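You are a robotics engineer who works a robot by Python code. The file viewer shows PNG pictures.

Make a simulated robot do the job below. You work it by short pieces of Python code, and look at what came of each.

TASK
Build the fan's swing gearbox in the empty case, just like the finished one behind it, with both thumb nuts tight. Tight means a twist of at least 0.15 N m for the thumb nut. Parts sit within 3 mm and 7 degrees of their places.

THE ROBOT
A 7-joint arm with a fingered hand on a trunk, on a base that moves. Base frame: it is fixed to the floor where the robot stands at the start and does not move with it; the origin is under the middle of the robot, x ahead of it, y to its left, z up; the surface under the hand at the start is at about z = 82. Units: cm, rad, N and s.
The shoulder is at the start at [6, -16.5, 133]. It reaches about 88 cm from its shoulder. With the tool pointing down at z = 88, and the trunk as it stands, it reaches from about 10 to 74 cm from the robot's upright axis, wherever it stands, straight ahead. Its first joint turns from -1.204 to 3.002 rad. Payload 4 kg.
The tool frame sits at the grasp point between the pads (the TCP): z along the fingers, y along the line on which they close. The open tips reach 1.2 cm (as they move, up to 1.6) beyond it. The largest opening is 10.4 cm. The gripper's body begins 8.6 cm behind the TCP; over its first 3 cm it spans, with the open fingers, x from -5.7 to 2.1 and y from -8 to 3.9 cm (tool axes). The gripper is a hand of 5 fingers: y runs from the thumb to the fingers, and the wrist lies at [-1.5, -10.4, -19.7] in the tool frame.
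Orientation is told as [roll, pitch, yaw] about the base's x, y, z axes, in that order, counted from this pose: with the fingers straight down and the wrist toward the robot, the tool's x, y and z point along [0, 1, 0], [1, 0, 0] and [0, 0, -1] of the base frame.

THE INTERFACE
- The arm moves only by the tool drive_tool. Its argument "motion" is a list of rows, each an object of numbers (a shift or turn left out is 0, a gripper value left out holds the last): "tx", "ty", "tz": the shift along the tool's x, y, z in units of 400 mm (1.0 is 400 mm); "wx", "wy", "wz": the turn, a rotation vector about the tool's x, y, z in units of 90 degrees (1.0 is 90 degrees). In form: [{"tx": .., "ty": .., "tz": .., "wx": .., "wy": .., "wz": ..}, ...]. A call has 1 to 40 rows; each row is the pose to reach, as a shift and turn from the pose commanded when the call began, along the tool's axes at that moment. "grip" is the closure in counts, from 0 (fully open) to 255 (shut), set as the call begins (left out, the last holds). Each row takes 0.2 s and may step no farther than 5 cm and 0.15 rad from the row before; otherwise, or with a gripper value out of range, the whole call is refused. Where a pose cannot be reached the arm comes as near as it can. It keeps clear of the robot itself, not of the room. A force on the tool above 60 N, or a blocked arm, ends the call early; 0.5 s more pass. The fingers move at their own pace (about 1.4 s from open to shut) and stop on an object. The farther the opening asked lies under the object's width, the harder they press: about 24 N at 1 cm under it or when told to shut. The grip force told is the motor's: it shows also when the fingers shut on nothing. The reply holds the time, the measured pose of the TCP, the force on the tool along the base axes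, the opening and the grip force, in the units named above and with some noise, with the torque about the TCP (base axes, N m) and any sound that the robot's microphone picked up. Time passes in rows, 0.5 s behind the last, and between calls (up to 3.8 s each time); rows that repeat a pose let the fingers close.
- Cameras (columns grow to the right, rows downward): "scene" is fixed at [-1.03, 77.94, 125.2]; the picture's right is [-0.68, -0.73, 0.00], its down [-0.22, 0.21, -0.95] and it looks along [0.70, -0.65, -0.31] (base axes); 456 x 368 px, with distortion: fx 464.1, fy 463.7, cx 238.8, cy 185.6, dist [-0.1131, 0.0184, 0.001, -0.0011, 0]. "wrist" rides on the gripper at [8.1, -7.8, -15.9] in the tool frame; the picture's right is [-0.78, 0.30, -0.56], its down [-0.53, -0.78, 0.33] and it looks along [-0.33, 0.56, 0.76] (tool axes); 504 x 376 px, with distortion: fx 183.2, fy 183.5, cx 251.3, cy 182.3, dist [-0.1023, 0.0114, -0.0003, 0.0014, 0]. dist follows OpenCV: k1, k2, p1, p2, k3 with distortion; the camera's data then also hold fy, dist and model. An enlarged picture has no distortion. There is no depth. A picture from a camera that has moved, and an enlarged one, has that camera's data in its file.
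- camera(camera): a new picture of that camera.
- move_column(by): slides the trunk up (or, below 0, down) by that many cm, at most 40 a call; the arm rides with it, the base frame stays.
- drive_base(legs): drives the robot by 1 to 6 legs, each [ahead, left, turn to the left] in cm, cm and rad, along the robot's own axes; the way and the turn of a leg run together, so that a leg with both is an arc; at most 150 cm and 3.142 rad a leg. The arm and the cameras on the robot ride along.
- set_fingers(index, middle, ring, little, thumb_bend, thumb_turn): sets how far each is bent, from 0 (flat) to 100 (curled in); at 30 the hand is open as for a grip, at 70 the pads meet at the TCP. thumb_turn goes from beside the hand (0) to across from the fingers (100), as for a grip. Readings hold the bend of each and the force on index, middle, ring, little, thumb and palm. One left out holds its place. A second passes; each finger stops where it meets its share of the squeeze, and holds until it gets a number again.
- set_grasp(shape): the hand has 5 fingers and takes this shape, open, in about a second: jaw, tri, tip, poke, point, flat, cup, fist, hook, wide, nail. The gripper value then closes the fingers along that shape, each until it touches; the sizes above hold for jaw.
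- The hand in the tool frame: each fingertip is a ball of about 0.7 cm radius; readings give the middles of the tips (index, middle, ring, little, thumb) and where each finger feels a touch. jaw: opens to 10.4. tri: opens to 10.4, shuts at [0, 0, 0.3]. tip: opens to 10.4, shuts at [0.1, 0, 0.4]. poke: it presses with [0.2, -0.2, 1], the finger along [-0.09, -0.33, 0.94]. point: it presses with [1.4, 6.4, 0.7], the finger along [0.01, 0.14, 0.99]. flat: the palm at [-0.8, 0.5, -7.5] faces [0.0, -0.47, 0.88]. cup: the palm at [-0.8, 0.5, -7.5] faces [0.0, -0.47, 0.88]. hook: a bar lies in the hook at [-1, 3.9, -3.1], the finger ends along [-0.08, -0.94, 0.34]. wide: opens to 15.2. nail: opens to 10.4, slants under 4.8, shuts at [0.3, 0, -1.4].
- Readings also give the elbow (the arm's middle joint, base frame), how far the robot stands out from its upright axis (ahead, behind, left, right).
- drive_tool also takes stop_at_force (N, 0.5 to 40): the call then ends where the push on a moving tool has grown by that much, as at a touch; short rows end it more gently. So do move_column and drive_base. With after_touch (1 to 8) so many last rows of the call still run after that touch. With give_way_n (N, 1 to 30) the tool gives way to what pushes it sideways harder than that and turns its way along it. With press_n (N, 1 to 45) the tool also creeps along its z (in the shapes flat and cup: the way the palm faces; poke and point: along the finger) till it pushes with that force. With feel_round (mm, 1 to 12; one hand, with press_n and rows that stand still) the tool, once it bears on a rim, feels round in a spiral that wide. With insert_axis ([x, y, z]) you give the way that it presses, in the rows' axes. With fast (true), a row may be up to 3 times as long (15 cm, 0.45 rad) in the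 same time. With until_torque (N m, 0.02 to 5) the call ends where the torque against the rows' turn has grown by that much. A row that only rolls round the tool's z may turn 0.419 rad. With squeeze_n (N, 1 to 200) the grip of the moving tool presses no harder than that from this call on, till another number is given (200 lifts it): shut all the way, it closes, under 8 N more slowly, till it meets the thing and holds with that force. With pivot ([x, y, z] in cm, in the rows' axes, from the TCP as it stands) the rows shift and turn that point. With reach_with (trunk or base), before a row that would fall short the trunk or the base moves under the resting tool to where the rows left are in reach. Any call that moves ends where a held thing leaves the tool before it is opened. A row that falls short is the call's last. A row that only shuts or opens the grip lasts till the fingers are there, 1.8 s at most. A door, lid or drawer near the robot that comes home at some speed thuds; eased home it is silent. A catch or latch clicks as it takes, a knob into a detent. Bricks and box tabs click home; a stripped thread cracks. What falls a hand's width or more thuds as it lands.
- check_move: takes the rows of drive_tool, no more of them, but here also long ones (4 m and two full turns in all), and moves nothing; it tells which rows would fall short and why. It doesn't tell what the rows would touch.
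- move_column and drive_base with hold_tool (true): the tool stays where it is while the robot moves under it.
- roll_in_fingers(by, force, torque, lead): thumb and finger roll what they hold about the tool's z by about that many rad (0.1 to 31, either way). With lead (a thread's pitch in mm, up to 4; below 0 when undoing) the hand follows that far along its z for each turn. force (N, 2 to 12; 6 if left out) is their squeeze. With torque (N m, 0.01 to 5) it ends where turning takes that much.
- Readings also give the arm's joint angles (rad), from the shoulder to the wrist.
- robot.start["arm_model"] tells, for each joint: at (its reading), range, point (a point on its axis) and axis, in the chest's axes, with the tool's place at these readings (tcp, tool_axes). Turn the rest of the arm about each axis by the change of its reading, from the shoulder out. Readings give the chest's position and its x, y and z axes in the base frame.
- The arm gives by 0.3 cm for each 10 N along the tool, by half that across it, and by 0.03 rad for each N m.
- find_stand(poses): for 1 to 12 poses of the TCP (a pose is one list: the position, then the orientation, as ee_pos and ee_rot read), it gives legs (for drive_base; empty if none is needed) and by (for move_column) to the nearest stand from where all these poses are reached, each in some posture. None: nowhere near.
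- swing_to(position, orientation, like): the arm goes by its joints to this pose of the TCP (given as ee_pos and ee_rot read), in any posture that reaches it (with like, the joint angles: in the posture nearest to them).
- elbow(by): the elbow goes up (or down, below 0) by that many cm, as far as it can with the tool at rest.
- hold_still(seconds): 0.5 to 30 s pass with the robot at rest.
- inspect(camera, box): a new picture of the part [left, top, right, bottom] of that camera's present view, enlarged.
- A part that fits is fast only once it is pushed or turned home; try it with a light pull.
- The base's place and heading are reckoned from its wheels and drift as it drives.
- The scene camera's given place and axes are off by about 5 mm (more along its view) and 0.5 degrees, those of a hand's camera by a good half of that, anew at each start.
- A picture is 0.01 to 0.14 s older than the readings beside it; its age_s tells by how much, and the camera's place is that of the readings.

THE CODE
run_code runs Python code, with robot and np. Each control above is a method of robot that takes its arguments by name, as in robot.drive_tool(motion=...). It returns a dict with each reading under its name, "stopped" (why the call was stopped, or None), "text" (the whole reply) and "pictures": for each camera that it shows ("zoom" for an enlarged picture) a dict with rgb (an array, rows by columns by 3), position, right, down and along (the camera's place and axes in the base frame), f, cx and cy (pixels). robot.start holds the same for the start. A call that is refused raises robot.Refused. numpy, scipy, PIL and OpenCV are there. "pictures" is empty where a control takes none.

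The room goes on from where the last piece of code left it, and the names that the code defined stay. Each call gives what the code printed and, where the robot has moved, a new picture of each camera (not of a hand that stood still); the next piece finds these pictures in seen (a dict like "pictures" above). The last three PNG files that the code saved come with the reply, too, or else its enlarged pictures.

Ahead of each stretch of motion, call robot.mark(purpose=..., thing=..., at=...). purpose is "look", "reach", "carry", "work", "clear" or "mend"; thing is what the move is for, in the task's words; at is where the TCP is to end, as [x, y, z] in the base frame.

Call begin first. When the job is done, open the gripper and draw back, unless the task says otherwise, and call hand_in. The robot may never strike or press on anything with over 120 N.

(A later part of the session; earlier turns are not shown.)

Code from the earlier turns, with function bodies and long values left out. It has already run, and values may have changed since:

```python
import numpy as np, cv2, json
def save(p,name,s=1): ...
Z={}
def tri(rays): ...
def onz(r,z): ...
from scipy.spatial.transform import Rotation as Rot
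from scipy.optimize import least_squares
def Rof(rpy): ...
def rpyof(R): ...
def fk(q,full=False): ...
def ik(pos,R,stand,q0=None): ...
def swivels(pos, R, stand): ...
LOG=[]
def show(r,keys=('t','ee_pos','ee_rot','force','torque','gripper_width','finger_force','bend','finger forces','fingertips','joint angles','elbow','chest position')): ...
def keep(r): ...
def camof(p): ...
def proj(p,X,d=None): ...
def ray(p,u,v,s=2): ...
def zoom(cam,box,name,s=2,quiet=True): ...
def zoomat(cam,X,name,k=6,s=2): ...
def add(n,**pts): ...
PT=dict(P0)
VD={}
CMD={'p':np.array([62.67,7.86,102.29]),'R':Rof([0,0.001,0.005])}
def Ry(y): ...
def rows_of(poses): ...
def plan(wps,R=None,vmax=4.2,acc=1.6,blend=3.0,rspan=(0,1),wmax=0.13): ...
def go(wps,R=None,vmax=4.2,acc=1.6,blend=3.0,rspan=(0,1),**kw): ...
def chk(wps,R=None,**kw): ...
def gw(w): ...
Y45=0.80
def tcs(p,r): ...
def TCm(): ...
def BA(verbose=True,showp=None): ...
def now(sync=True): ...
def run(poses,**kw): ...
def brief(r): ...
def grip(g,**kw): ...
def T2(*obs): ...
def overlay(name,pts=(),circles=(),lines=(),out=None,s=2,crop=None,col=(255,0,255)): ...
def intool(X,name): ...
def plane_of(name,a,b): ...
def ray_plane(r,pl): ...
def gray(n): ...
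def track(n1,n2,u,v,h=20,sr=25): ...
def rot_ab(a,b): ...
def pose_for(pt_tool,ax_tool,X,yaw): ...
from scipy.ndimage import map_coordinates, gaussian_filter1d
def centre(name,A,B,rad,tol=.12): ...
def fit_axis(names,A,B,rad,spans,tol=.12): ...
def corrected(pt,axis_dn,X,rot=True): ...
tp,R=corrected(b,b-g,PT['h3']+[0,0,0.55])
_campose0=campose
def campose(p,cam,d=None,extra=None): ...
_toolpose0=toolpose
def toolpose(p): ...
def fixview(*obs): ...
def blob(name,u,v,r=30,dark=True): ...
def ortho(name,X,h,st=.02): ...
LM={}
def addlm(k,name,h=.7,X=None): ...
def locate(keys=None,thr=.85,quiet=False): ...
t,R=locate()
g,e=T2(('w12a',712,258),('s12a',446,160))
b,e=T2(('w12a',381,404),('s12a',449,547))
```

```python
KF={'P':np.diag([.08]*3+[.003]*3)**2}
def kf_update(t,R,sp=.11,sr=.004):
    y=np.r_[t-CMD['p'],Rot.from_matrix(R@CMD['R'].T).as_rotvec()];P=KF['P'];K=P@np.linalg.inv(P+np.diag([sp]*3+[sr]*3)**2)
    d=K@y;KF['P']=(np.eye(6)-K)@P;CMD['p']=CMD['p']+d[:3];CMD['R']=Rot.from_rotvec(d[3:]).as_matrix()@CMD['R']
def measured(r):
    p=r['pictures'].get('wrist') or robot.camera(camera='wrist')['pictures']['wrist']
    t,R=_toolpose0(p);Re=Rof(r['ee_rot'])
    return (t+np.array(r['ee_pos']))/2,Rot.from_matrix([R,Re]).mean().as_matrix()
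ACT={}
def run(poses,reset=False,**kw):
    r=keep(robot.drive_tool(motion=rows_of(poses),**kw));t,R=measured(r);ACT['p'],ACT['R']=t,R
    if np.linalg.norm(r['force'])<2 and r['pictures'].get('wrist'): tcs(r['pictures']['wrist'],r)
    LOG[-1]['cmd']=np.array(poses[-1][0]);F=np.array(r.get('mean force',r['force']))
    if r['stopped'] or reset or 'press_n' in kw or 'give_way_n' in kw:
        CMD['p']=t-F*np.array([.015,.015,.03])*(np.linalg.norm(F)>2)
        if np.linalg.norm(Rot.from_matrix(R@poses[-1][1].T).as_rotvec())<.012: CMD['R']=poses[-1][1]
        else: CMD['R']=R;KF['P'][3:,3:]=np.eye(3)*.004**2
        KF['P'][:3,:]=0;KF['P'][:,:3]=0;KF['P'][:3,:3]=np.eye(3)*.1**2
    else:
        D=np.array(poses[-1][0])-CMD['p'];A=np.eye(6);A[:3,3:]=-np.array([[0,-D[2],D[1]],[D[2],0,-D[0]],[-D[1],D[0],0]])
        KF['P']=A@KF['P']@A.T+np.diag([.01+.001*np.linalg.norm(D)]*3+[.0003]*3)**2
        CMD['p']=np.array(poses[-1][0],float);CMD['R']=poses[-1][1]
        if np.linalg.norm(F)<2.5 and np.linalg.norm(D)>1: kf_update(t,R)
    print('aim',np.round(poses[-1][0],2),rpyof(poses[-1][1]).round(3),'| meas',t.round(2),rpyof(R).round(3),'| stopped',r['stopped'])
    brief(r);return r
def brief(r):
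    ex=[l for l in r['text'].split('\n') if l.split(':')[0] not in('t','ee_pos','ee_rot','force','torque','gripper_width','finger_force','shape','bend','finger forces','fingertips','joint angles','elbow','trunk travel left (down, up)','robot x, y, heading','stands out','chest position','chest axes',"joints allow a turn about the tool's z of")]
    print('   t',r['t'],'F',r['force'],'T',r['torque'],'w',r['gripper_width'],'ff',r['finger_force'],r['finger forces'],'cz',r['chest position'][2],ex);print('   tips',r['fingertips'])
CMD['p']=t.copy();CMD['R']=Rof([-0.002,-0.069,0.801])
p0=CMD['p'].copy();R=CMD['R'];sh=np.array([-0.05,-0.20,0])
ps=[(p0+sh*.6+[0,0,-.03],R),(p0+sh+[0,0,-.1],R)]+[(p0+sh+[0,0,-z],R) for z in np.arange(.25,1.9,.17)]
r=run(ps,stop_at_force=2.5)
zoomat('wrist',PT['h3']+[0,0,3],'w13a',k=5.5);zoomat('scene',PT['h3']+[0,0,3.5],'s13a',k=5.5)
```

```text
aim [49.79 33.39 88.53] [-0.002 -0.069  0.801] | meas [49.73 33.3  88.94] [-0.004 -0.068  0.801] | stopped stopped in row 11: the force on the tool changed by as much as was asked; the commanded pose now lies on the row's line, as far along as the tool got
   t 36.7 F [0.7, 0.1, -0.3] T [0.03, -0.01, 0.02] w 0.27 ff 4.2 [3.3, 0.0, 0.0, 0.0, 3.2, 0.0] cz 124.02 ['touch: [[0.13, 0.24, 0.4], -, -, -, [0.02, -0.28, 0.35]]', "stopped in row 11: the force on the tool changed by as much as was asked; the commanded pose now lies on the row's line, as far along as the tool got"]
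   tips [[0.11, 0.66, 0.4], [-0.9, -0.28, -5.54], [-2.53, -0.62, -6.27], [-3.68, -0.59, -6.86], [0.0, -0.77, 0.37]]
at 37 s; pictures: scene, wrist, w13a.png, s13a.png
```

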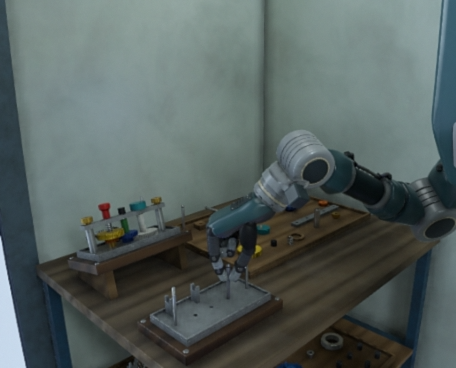

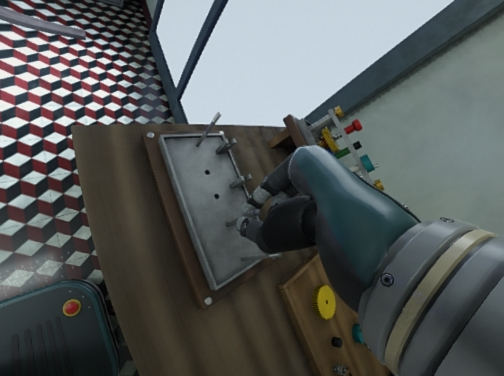

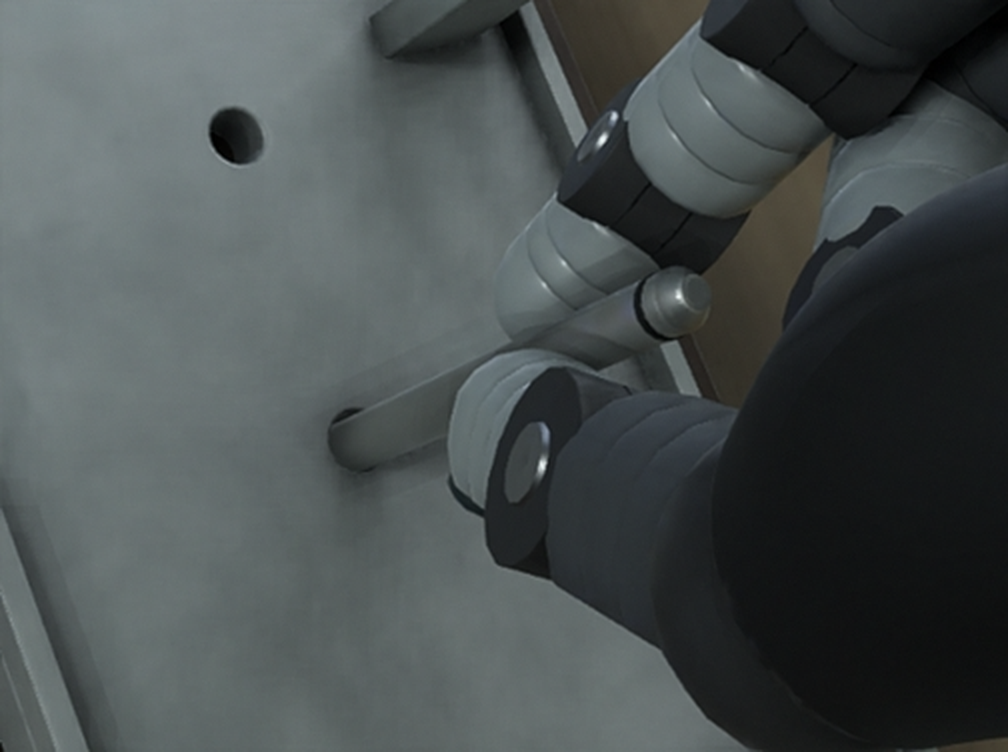

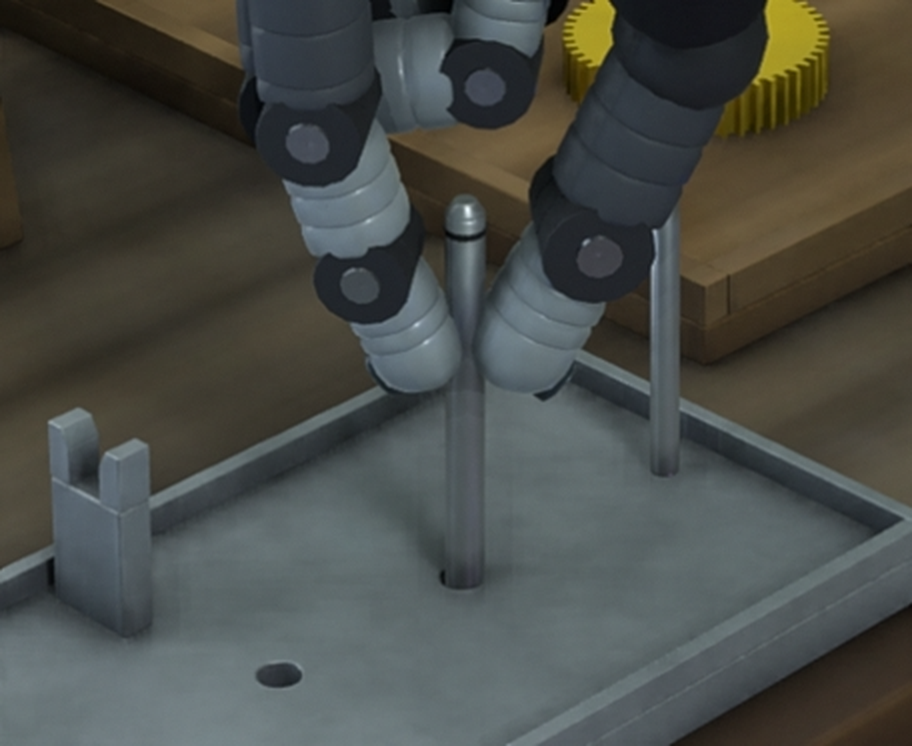

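```python
t,R=locate(['screwNL','screwNR','screwFL','h1','h2'])
g,e=T2(('w13a',666,308),('s13a',466,234));print('groove',g,e,intool(g,'w13a'),g[2]-84.64)
p=zoomat('wrist',PT['h2'],'w13h',k=16,s=0)
im=(np.clip(np.asarray(p['rgb'])/255.*2.2,0,1)**.7*255).astype(np.uint8);Z['w13h']['rgb']=im
overlay('w13h',circles=[(PT['h2'],.35),(PT['h2']-[0,0,.8],.33),(PT['h2']-[0,0,1.],.33)])
```

```text
used ['screwNL', 'screwNR', 'screwFL', 'h1', 'h2'] view 18 [0.0769, 0.0543, 0.0568, -0.0014, 0.0006, -0.0001] res [-1.0, -0.9, 0.5, -0.1, 0.1, 2.4, 0.6, -1.1, 0.0, -0.0]
  tool [49.764 33.351 88.997] [-0.005 -0.067  0.801]
groove [49.704 33.334 90.412] [0.036 0.036] [ 0.024  0.041 -1.415] 5.772159625275805
at 37 s; pictures: w13h.png
```

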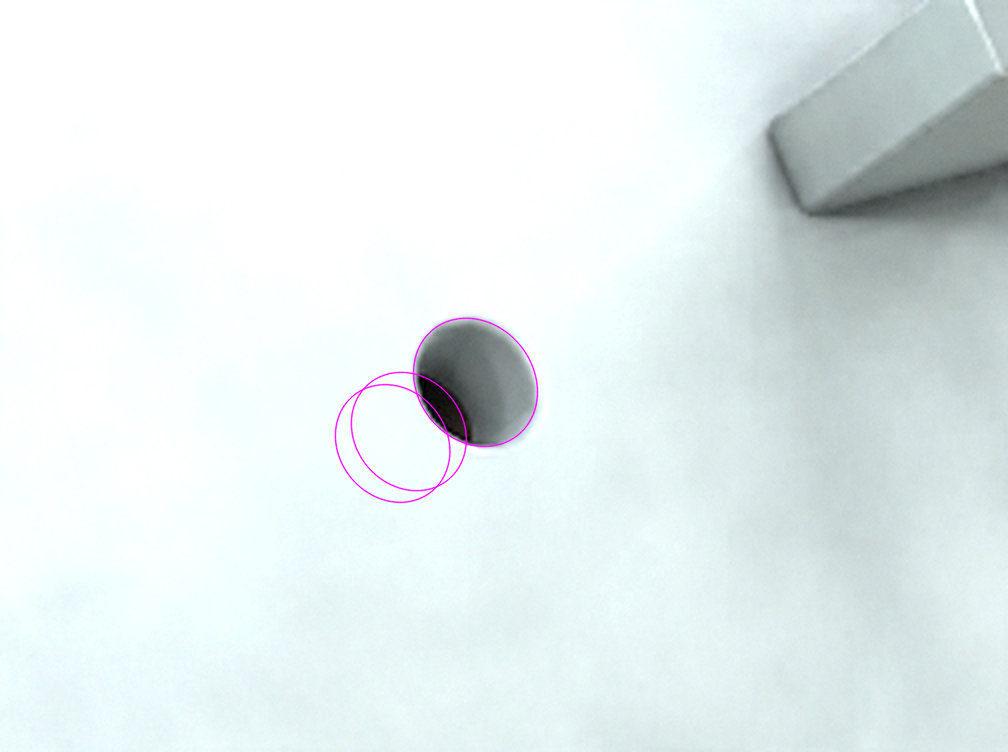

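```python
def run(poses,reset=False,**kw):
    P0_=[CMD['p'].copy()]+[np.array(p,float) for p,R in poses]
    r=keep(robot.drive_tool(motion=rows_of(poses),**kw));t,R=measured(r);ACT['p'],ACT['R']=t,R
    if np.linalg.norm(r['force'])<2 and r['pictures'].get('wrist'): tcs(r['pictures']['wrist'],r)
    LOG[-1]['cmd']=np.array(poses[-1][0]);F=np.array(r.get('mean force',r['force']))
    tf=t-F*np.array([.015,.015,.03])*(np.linalg.norm(F)>2)
    if r['stopped'] and "row's line" in r['stopped'] and not reset:
        import re
        k=int(re.search(r'row (\d+)',r['stopped']).group(1));d=P0_[k]-P0_[k-1];d/=max(np.linalg.norm(d),1e-9)
        CMD['p']=P0_[k]+d*((tf-P0_[k])@d);CMD['R']=poses[k-1][1];KF['P'][:3,:3]+=np.outer(d,d)*.08**2
        if np.linalg.norm(Rot.from_matrix(R@CMD['R'].T).as_rotvec())>.015: CMD['R']=R
    elif r['stopped'] or reset or 'press_n' in kw or 'give_way_n' in kw:
        CMD['p']=tf
        if np.linalg.norm(Rot.from_matrix(R@poses[-1][1].T).as_rotvec())<.012: CMD['R']=poses[-1][1]
        else: CMD['R']=R;KF['P'][3:,3:]=np.eye(3)*.004**2
        KF['P'][:3,:]=0;KF['P'][:,:3]=0;KF['P'][:3,:3]=np.eye(3)*.1**2
    else:
        D=np.array(poses[-1][0])-CMD['p'];A=np.eye(6);A[:3,3:]=-np.array([[0,-D[2],D[1]],[D[2],0,-D[0]],[-D[1],D[0],0]])
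        KF['P']=A@KF['P']@A.T+np.diag([.01+.001*np.linalg.norm(D)]*3+[.0003]*3)**2
        CMD['p']=np.array(poses[-1][0],float);CMD['R']=poses[-1][1]
        if np.linalg.norm(F)<2.5 and np.linalg.norm(D)>1: kf_update(t,R)
    print('aim',np.round(poses[-1][0],2),rpyof(poses[-1][1]).round(3),'| meas',t.round(2),rpyof(R).round(3),'| cmd',CMD['p'].round(2))
    brief(r);return r
CMD['p']=np.array([49.78,33.38,88.98])
def release(w,dz=3.0,hold=2,**kw):
    p0,R=CMD['p'].copy(),CMD['R']
    return run([(p0,R)]*hold+plan([p0+[0,0,dz]],R,vmax=2,acc=1.0),grip=gw(w),**kw)
robot.mark(purpose='clear',thing='shaft',at=(CMD['p']+[0,0,4]).tolist())
r=release(2.2,4.0)
R=Ry(Y45);OFF_TIP=np.array([0.075,-0.02,0]);tgt=np.array([79.80,20.49,88.05])-R@OFF_TIP
robot.mark(purpose='reach',thing='shaft',at=tgt.tolist())
r=go([[57,28,95.5],[72,20,94],tgt+[0,0,4.6],tgt],R,blend=[6,6,2])
zoomat('wrist',tgt,'w14a',k=5);zoomat('scene',tgt,'s14a');zoomat('scene',PT['h3']+[0,0,3.5],'s14b',k=5.5)
overlay('w14a',pts=[PT['g1'],PT['sh1b']]);overlay('s14a',pts=[PT['g1'],PT['sh1b']]);overlay('s14b',pts=[PT['h3']+[0,0,5.77]])
```

```text
aim [49.78 33.38 92.98] [-0.002 -0.069  0.801] | meas [49.65 33.5  92.95] [-0.004 -0.068  0.801] | cmd [49.72 33.44 92.97]
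   t 39.8 F [0.1, -0.8, 0.1] T [0.0, -0.01, -0.04] w 2.26 ff 0.1 [0.0, 0.0, 0.1, 0.0, 0.0, 0.1] cz 124.02 []
   tips [[-0.06, 1.77, 0.4], [-0.82, -0.41, -4.81], [-2.49, -0.64, -5.53], [-3.64, -0.83, -6.21], [0.03, -1.86, 0.26]]
aim [79.87 20.45 88.05] [0.  0.  0.8] | meas [79.8  20.43 88.14] [-0.007  0.001  0.793] | cmd [79.83 20.41 88.12]
   t 42.9 F [-0.4, -0.1, -0.8] T [-0.01, 0.01, 0.0] w 2.26 ff 0.1 [0.0, 0.0, 0.1, 0.0, 0.1, 0.0] cz 124.02 []
   tips [[-0.06, 1.77, 0.4], [-0.82, -0.41, -4.81], [-2.49, -0.64, -5.53], [-3.64, -0.83, -6.21], [0.03, -1.86, 0.26]]
at 43 s; pictures: scene, wrist, w14a.png, s14a.png, s14b.png
```

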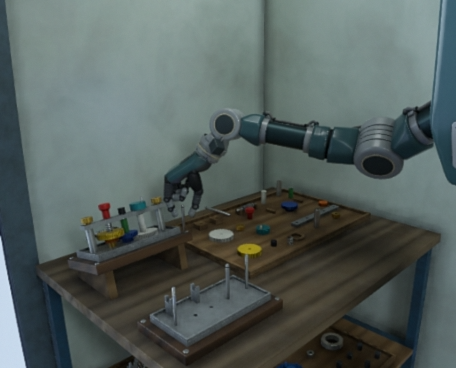

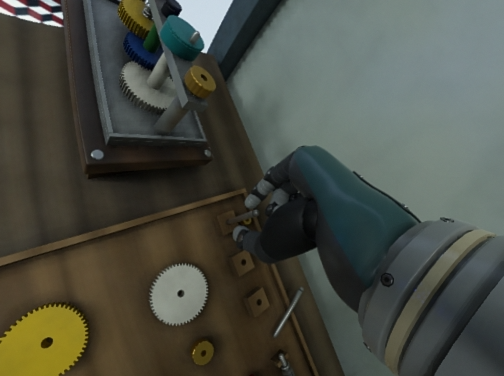

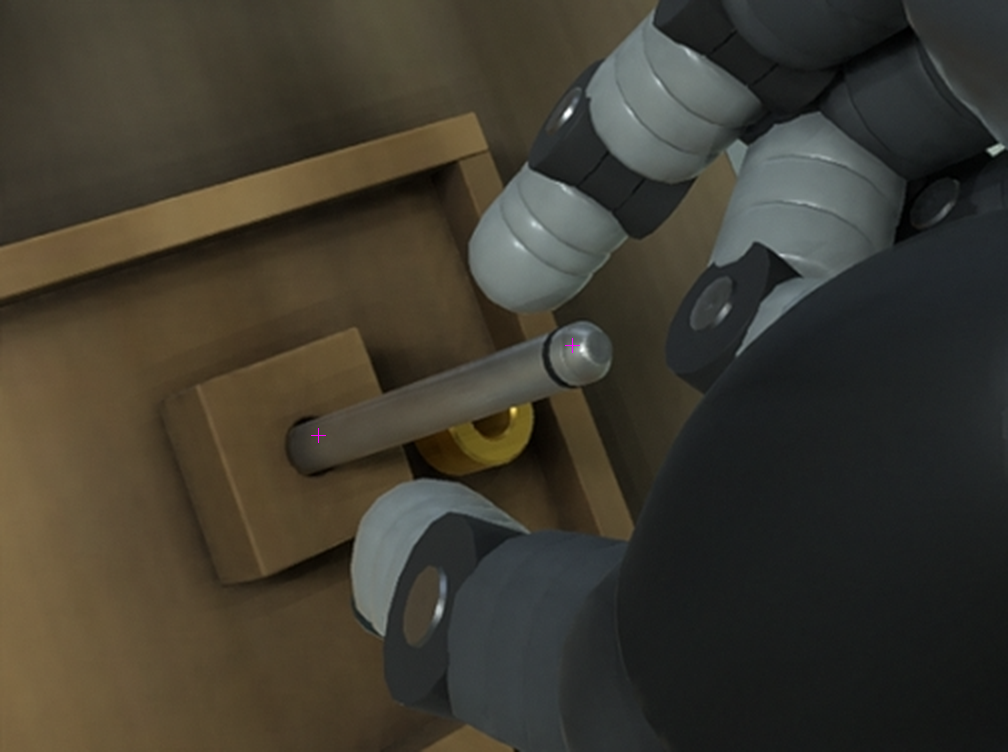

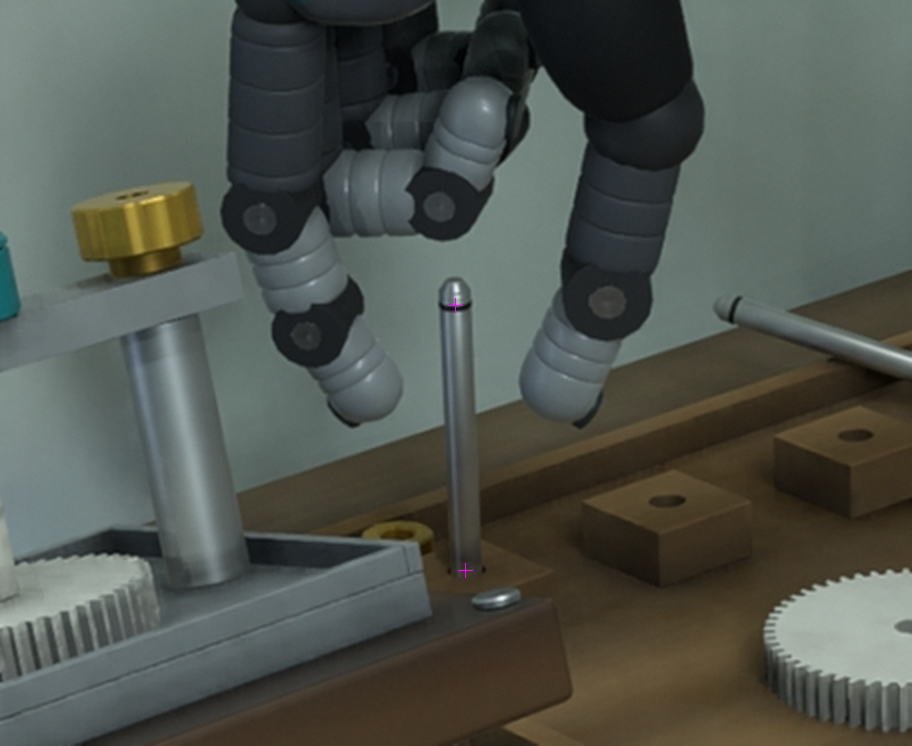

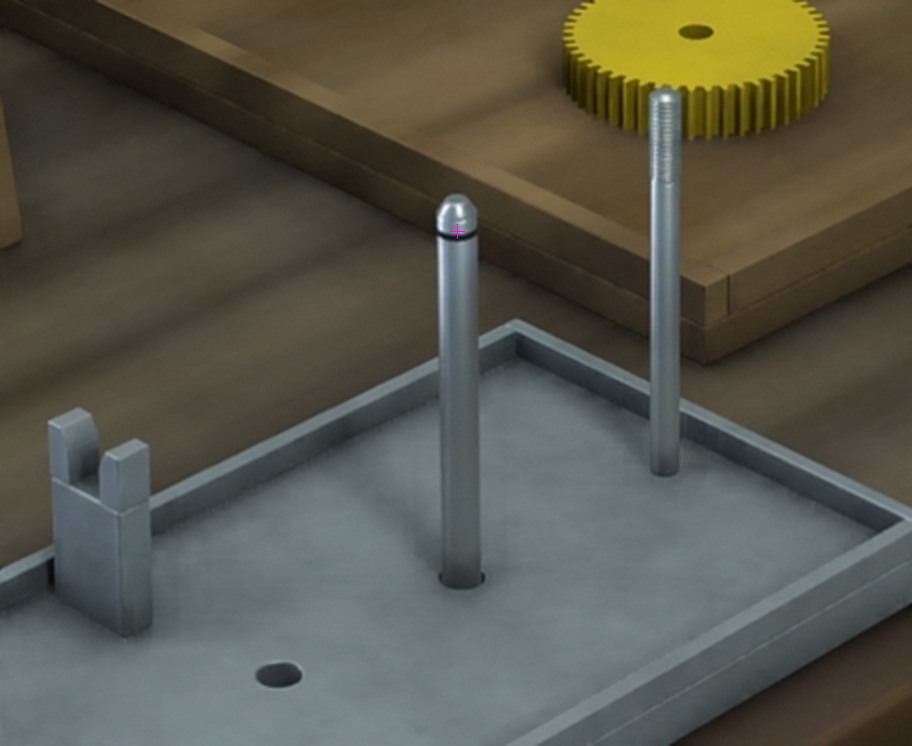

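```python
fixview(('w14a','g1',568,356),('w14a','sh1b',313,445))
print(intool(PT['g1'],'w14a'),intool(PT['sh1b'],'w14a'))
fixview(('w8a','g2',579,355),('w8a','sh2b',325,444))
print('last time',intool(PT['g2'],'w8a'),intool(PT['sh2b'],'w8a'))
```

```text
view 20 [0.0521, 0.0663, 0.0151, 0.0005, -0.0017, 0.0008] res [-0.4, -0.3, 0.5, 0.2]
[ 0.096 -0.01  -1.263] [0.114 0.001 4.153]
view 12 [0.0178, 0.034, -0.0022, -0.0001, -0.0007, 0.0004] res [-0.3, -0.3, 0.4, 0.2]
last time [ 0.071 -0.236 -1.359] [ 0.039 -0.241  4.054]
at 43 s; pictures: none, as the robot has not moved
```

```python
r=grip(255,squeeze_n=4)
zoomat('wrist',tgt,'w15a',k=6);zoomat('scene',tgt,'s15a')
```

```text
aim [79.83 20.41 88.12] [-0.002  0.     0.798] | meas [79.83 20.38 88.26] [-0.008  0.     0.794] | cmd [79.83 20.41 88.12]
   t 44.6 F [0.5, 0.0, -0.2] T [0.02, 0.0, -0.02] w 0.13 ff 4.4 [4.4, 0.0, 0.1, 0.1, 4.0, 0.1] cz 124.02 ['mean force: [0.06, -0.07, 0.1]', 'touch: [[0.07, 0.09, 0.5], -, -, -, [0.07, -0.47, 0.19]]']
   tips [[0.22, 0.58, 0.53], [-0.79, -0.46, -5.25], [-2.49, -0.73, -6.03], [-3.51, -0.69, -6.63], [0.03, -1.08, 0.28]]
at 45 s; pictures: scene, wrist, w15a.png, s15a.png
```

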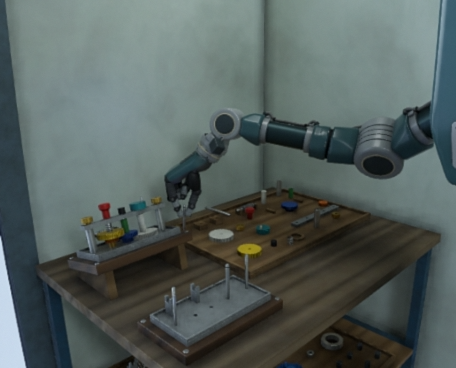

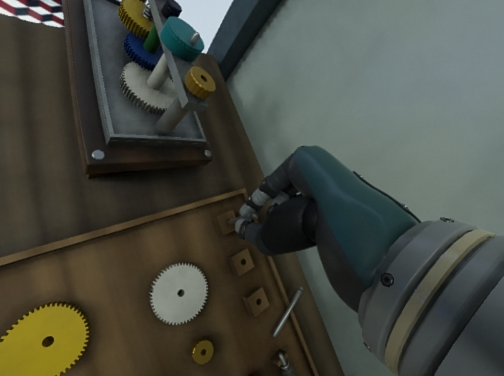

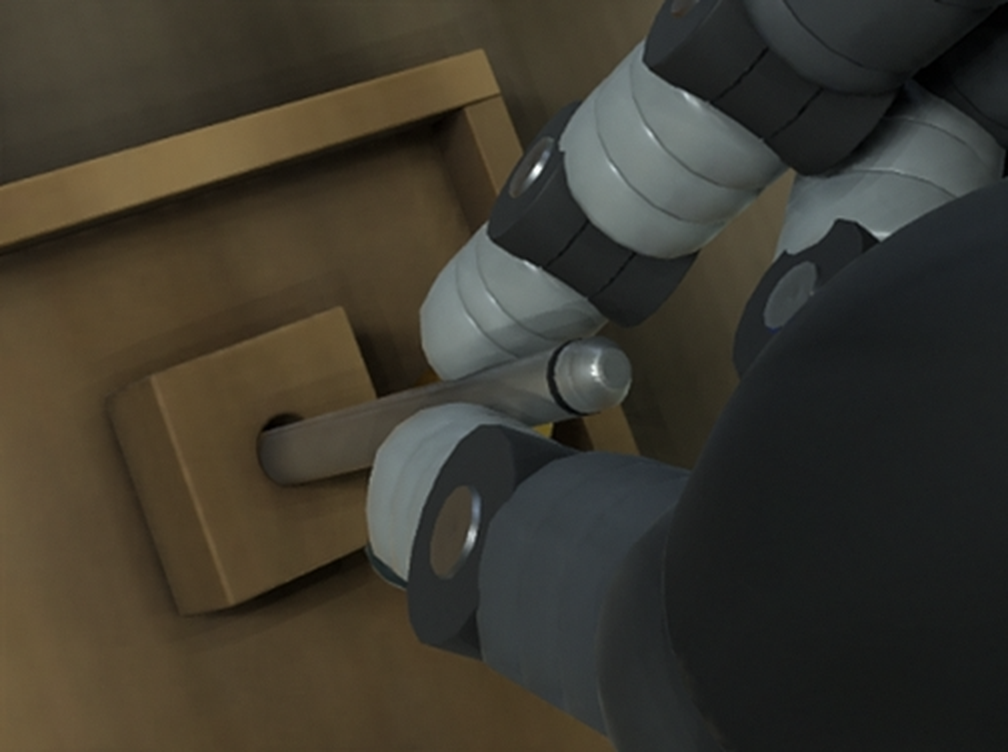

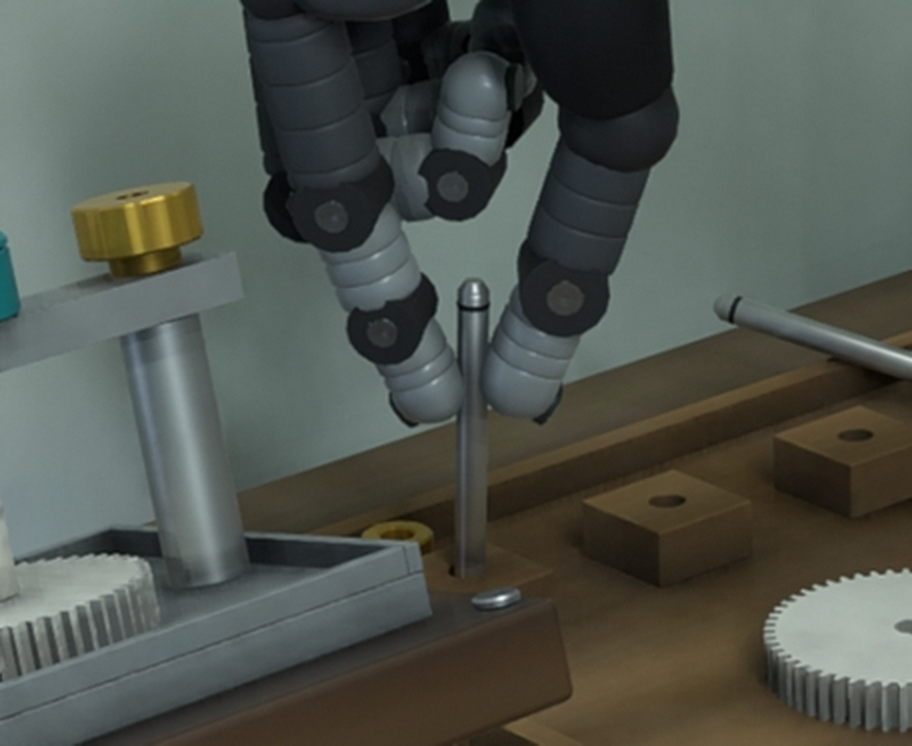

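```python
fixview(('w15a','sh1b',286,450))
g,e=T2(('w15a',577,378),('s15a',473,306));print(g,e,intool(g,'w15a'))
b,e=T2(('w15a',286,455),('s15a',470,570));print(b,e,intool(b,'w15a'))
gt,bt=intool(g,'w15a'),intool(b,'w15a');print('at z=.4',gt+(bt-gt)*(.4-gt[2])/(bt[2]-gt[2]))
fixview(('w9a','sh2b',287,457))
g,e=T2(('w9a',606,330),('s9a',455,301));b,e=T2(('w9a',287,460),('s9a',476,561))
gt0,bt0=intool(g,'w9a'),intool(b,'w9a');print('last time',gt0+(bt0-gt0)*(.35-gt0[2])/(bt0[2]-gt0[2]))
```

```text
view 21 [0.0108, 0.0277, 0.0059, 0.0006, -0.0003, 0.0003] res [0.0, -0.1]
[79.554 20.255 89.455] [0.005 0.005] [ 0.099 -0.324 -1.118]
[79.772 20.428 84.07 ] [0.012 0.012] [ 0.111 -0.052  4.267]
at z=.4 [ 0.102 -0.247  0.4  ]
view 13 [0.0397, 0.0098, 0.0216, 0.0002, -0.0011, 0.0001] res [0.1, -0.1]
last time [ 0.048 -0.06   0.35 ]
at 45 s; pictures: none, as the robot has not moved
```

```python
pt=np.array([0.114,0.01,5.45]);ax=np.array([0.002,0.045,1])
tp,R=pose_for(pt,ax,PT['h2']+[0,0,1.3],Y45)
robot.mark(purpose='carry',thing='shaft',at=(tp-[0,0,2.1]).tolist())
p0=CMD['p'].copy()
ps=plan([p0+[-.05,-.05,2.2]],vmax=.8,acc=.4)[:-1]
keepCMD=dict(CMD);CMD['p']=ps[-1][0].copy()
ps+=plan([p0+[-.3,-.2,5],[66,20,96],[56,33,97],tp+[0,0,5.3],tp],R,blend=[2,8,5,2.5]);CMD.update(keepCMD)
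r=run(ps)
t,Rm=locate(['screwNL','screwNR','screwFL','h1','h2'])
zoomat('wrist',PT['h2']+[0,0,3.5],'w16a',k=5.5);zoomat('scene',PT['h2']+[0,0,4],'s16a',k=5.5)
```

```text
aim [49.85 37.19 91.39] [-0.002  0.045  0.8  ] | meas [49.95 37.2  91.42] [-0.003  0.045  0.803] | cmd [49.88 37.19 91.4 ]
   t 48.5 F [-0.4, -0.5, -0.1] T [0.03, -0.03, -0.01] w 0.15 ff 3.9 [4.0, 0.0, 0.0, 0.0, 4.1, 0.0] cz 123.89 ['touch: [[0.22, 0.05, 0.36], -, -, -, [0.13, -0.54, 0.26]]']
   tips [[0.22, 0.58, 0.53], [-0.8, -0.24, -5.55], [-2.47, -0.45, -6.31], [-3.69, -0.65, -6.77], [0.12, -1.14, 0.28]]
  miss screwFL 0.76
  used ['screwNL', 'screwNR', 'h1', 'h2'] view 22 [-0.045, -0.0526, -0.0025, -0.0008, 0.0008, 0.0005] res [-0.6, 0.2, -0.1, -0.3, 0.8, -0.4, -0.1, 0.7]
  tool [49.906 37.192 91.393] [-0.003  0.048  0.802]
at 49 s; pictures: scene, wrist, w16a.png, s16a.png
```

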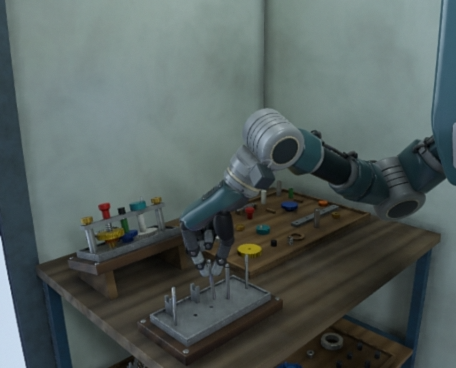

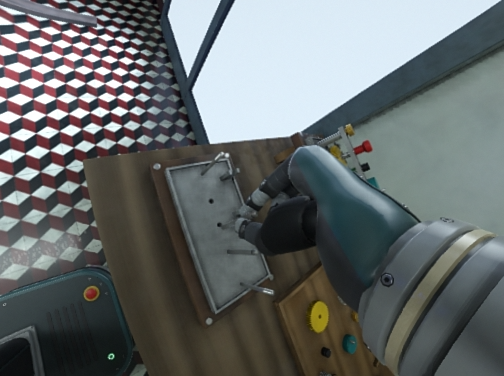

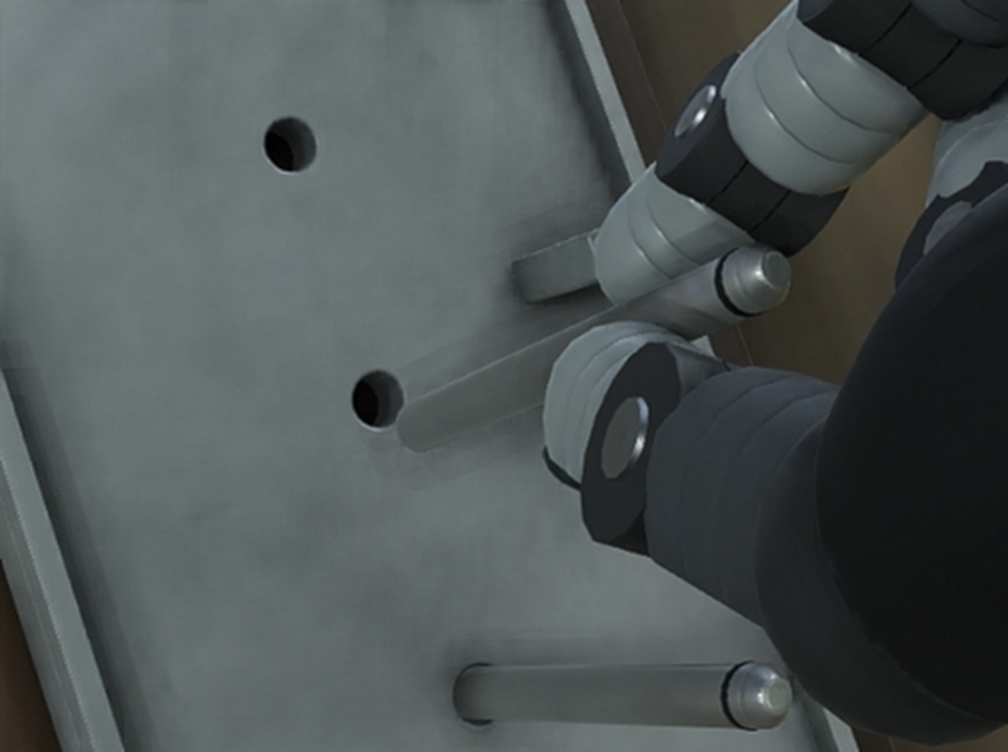

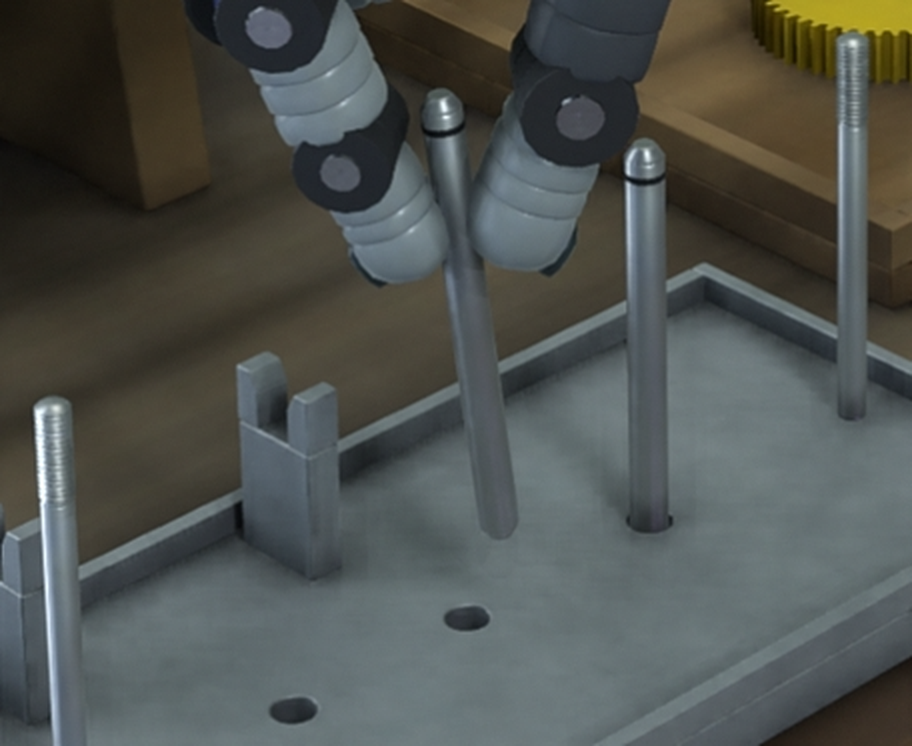

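```python
g,e=T2(('w16a',743,284),('s16a',443,128));print(g,e,intool(g,'w16a'))
b,e=T2(('w16a',421,425),('s16a',498,523));print(b,e,intool(b,'w16a'))
gt,bt=intool(g,'w16a'),intool(b,'w16a');print('at z=.4',gt+(bt-gt)*(.4-gt[2])/(bt[2]-gt[2]),(bt-gt)/(bt[2]-gt[2]))
print(T2(('w16a',744,696),('s16a',645,178)),PT['h3'])
```

```text
[49.751 37.206 92.534] [0.019 0.019] [ 0.118 -0.151 -1.135]
[49.339 36.688 86.163] [0.009 0.009] [ 0.072 -0.506  5.26 ]
at z=.4 [ 0.107 -0.236  0.4  ] [-0.007 -0.055  1.   ]
(array([49.774, 33.415, 90.395]), array([0.011, 0.011])) [49.789 33.387 84.642]
at 49 s; pictures: none, as the robot has not moved
```

```python
def corr(pt,axis_dn,X,rot=True):
    """new commanded pose that moves the held part's measured point pt to X and sets its axis plumb"""
    Q=rot_ab(axis_dn,[0,0,-1]) if rot else np.eye(3)
    return np.array(X,float)+Q@(CMD['p']-np.array(pt)),Q@CMD['R']
Ty=CMD['R'][:,1];b2=b-Ty*.012*4.9;g2=g+Ty*.012*1.5
tp,R=corr(b2,b2-g2,PT['h2']+[0,0,0.55])
r=run(plan([tp+[0,0,.35],tp],R,vmax=.6,acc=.4,blend=.3,wmax=.05,rspan=(0,.8)))
t,Rm=locate(['screwNL','screwNR','h1','h2'])
zoomat('wrist',PT['h2']+[0,0,3.5],'w17a',k=5.5);zoomat('scene',PT['h2']+[0,0,3.5],'s17a',k=5.5)
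```

```text
aim [49.81 37.16 90.48] [ 0.008 -0.07   0.8  ] | meas [49.79 37.15 90.38] [ 0.003 -0.07   0.801] | cmd [49.81 37.16 90.48]
   t 49.8 F [-0.2, -0.6, -0.2] T [0.04, 0.02, -0.01] w 0.19 ff 3.8 [4.1, 0.1, 0.0, 0.0, 4.1, 0.1] cz 123.89 ['touch: [[0.22, 0.06, 0.44], -, -, -, [0.16, -0.53, 0.33]]']
   tips [[0.22, 0.58, 0.53], [-0.8, -0.24, -5.55], [-2.47, -0.45, -6.31], [-3.69, -0.65, -6.77], [0.12, -1.14, 0.28]]
  miss h2 0.77
  used ['screwNL', 'screwNR', 'h1'] view 23 [-0.0291, -0.0509, 0.0344, -0.0015, -0.0003, 0.0008] res [-0.7, 0.4, -0.1, 0.0, 0.9, -0.4]
  tool [49.798 37.112 90.413] [ 0.003 -0.069  0.801]
at 50 s; pictures: scene, wrist, w17a.png, s17a.png
```

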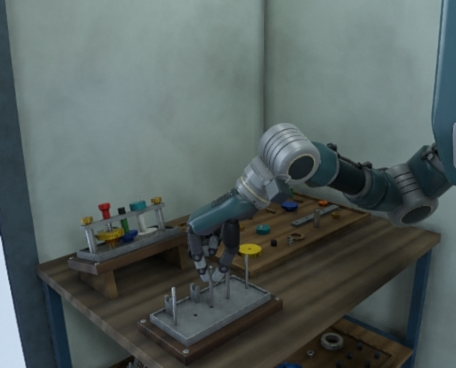

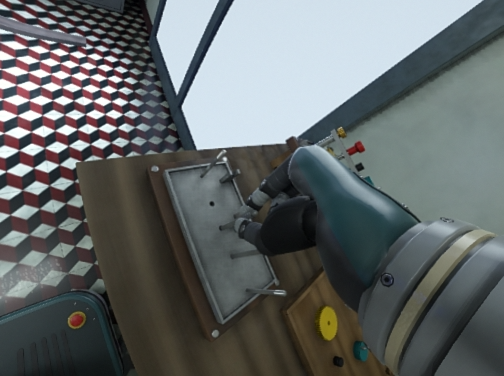

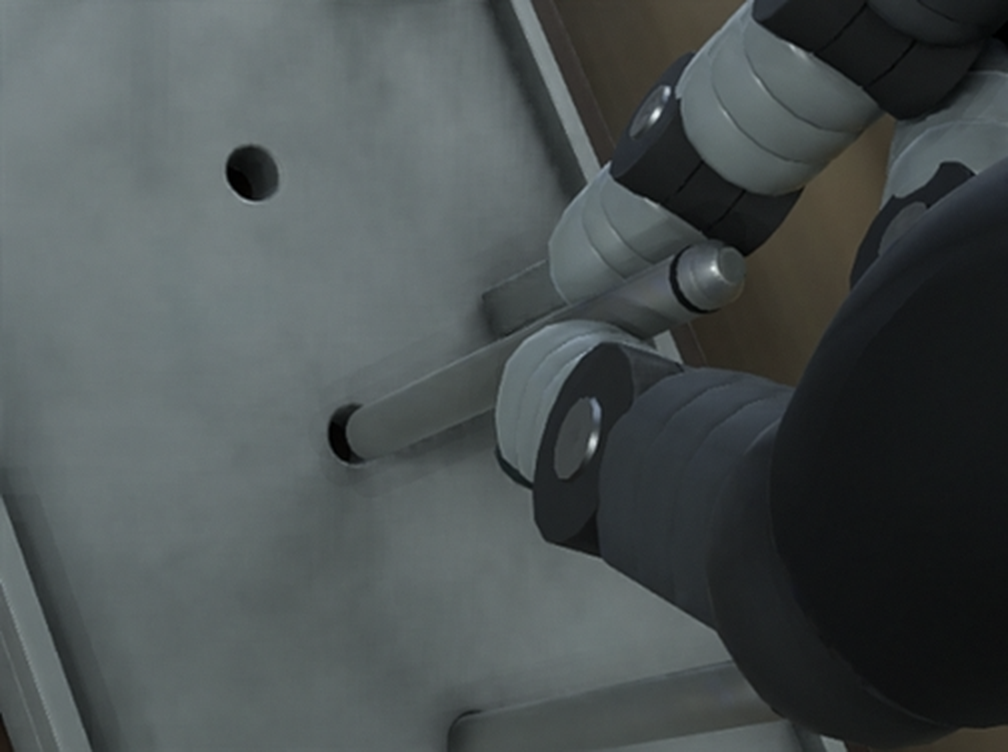

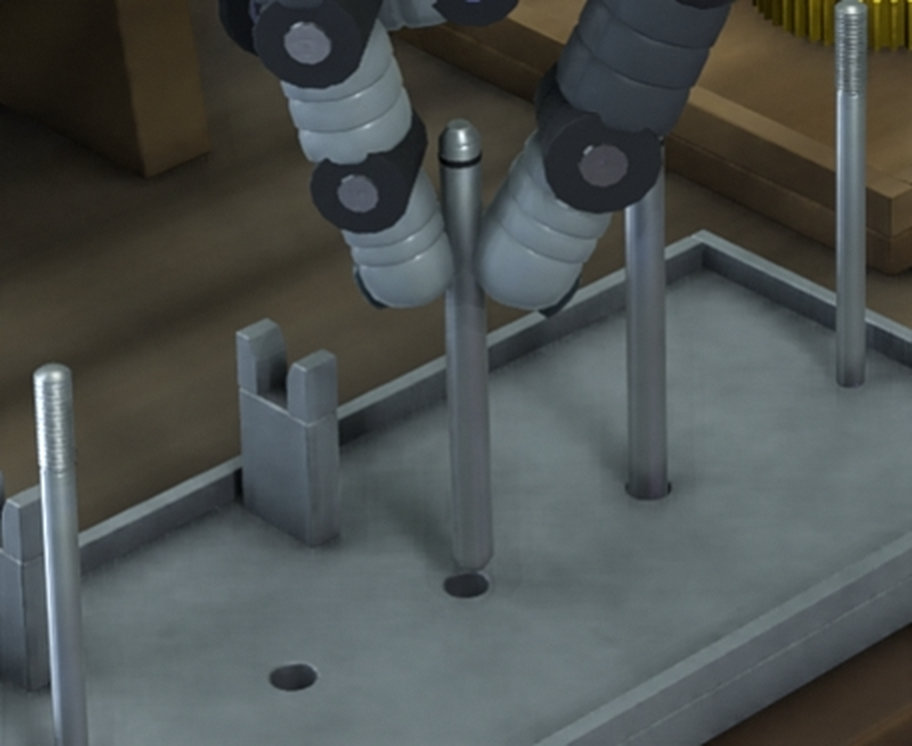

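```python
g,e=T2(('w17a',698,280),('s17a',461,159));print(g,e,intool(g,'w17a'))
b,e=T2(('w17a',371,431),('s17a',473,558));print(b,e,intool(b,'w17a'))
gt,bt=intool(g,'w17a'),intool(b,'w17a');print((bt-gt)/(bt[2]-gt[2]))
sh=(PT['h2']-b)*[1,1,0]+CMD['R'][:,1]*[1,1,0]*.02;print(sh)
assert np.linalg.norm(sh)<.3
def feed(sh,depth,F=2.5,step=.17,**kw):
    p0=CMD['p'].copy();R=CMD['R'];sh=np.array(sh,float)
    ps=[(p0+sh*.8+[0,0,-.04],R),(p0+sh+[0,0,-.14],R)]+[(p0+sh+[0,0,-z],R) for z in np.linspace(.14,depth,int(np.ceil((depth-.14)/step))+1)[1:]]
    return run(ps,stop_at_force=F,**kw)
r=feed(sh,1.6)
t,Rm=locate(['screwNL','screwNR','h1'])
zoomat('wrist',PT['h2']+[0,0,3.5],'w18a',k=5.5);zoomat('scene',PT['h2']+[0,0,3.5],'s18a',k=5.5)
overlay('s18a',pts=[PT['h2']+[0,0,5.77]]);overlay('w18a',pts=[PT['h2']+[0,0,5.77]])
```

```text
[49.535 37.07  91.565] [0.019 0.019] [ 0.163 -0.133 -1.164]
[49.545 37.029 85.092] [0.03 0.03] [ 0.11  -0.603  5.292]
[-0.008 -0.073  1.   ]
[0.077 0.077 0.   ]
aim [49.88 37.24 88.88] [ 0.008 -0.07   0.8  ] | meas [49.86 37.24 89.19] [ 0.003 -0.07   0.801] | cmd [49.88 37.24 89.19]
   t 52.6 F [-0.3, -0.4, 1.3] T [0.04, 0.0, 0.0] w 0.17 ff 4.2 [4.4, 0.0, 0.0, 0.0, 4.4, 0.0] cz 123.89 ['touch: [[0.29, 0.02, 0.35], -, -, -, [0.03, -0.41, 0.19]]', "stopped in row 11: the force on the tool changed by as much as was asked; the commanded pose now lies on the row's line, as far along as the tool got"]
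   tips [[0.22, 0.58, 0.53], [-0.8, -0.24, -5.55], [-2.47, -0.45, -6.31], [-3.69, -0.65, -6.77], [0.14, -0.98, 0.21]]
  used ['screwNL', 'screwNR', 'h1'] view 24 [-0.0443, -0.0819, 0.0485, -0.002, 0.0001, 0.0014] res [-0.9, 0.1, 0.0, -0.1, 0.9, 0.1]
  tool [49.883 37.174 89.229] [ 0.003 -0.069  0.801]
at 53 s; pictures: scene, wrist, s18a.png, w18a.png
```

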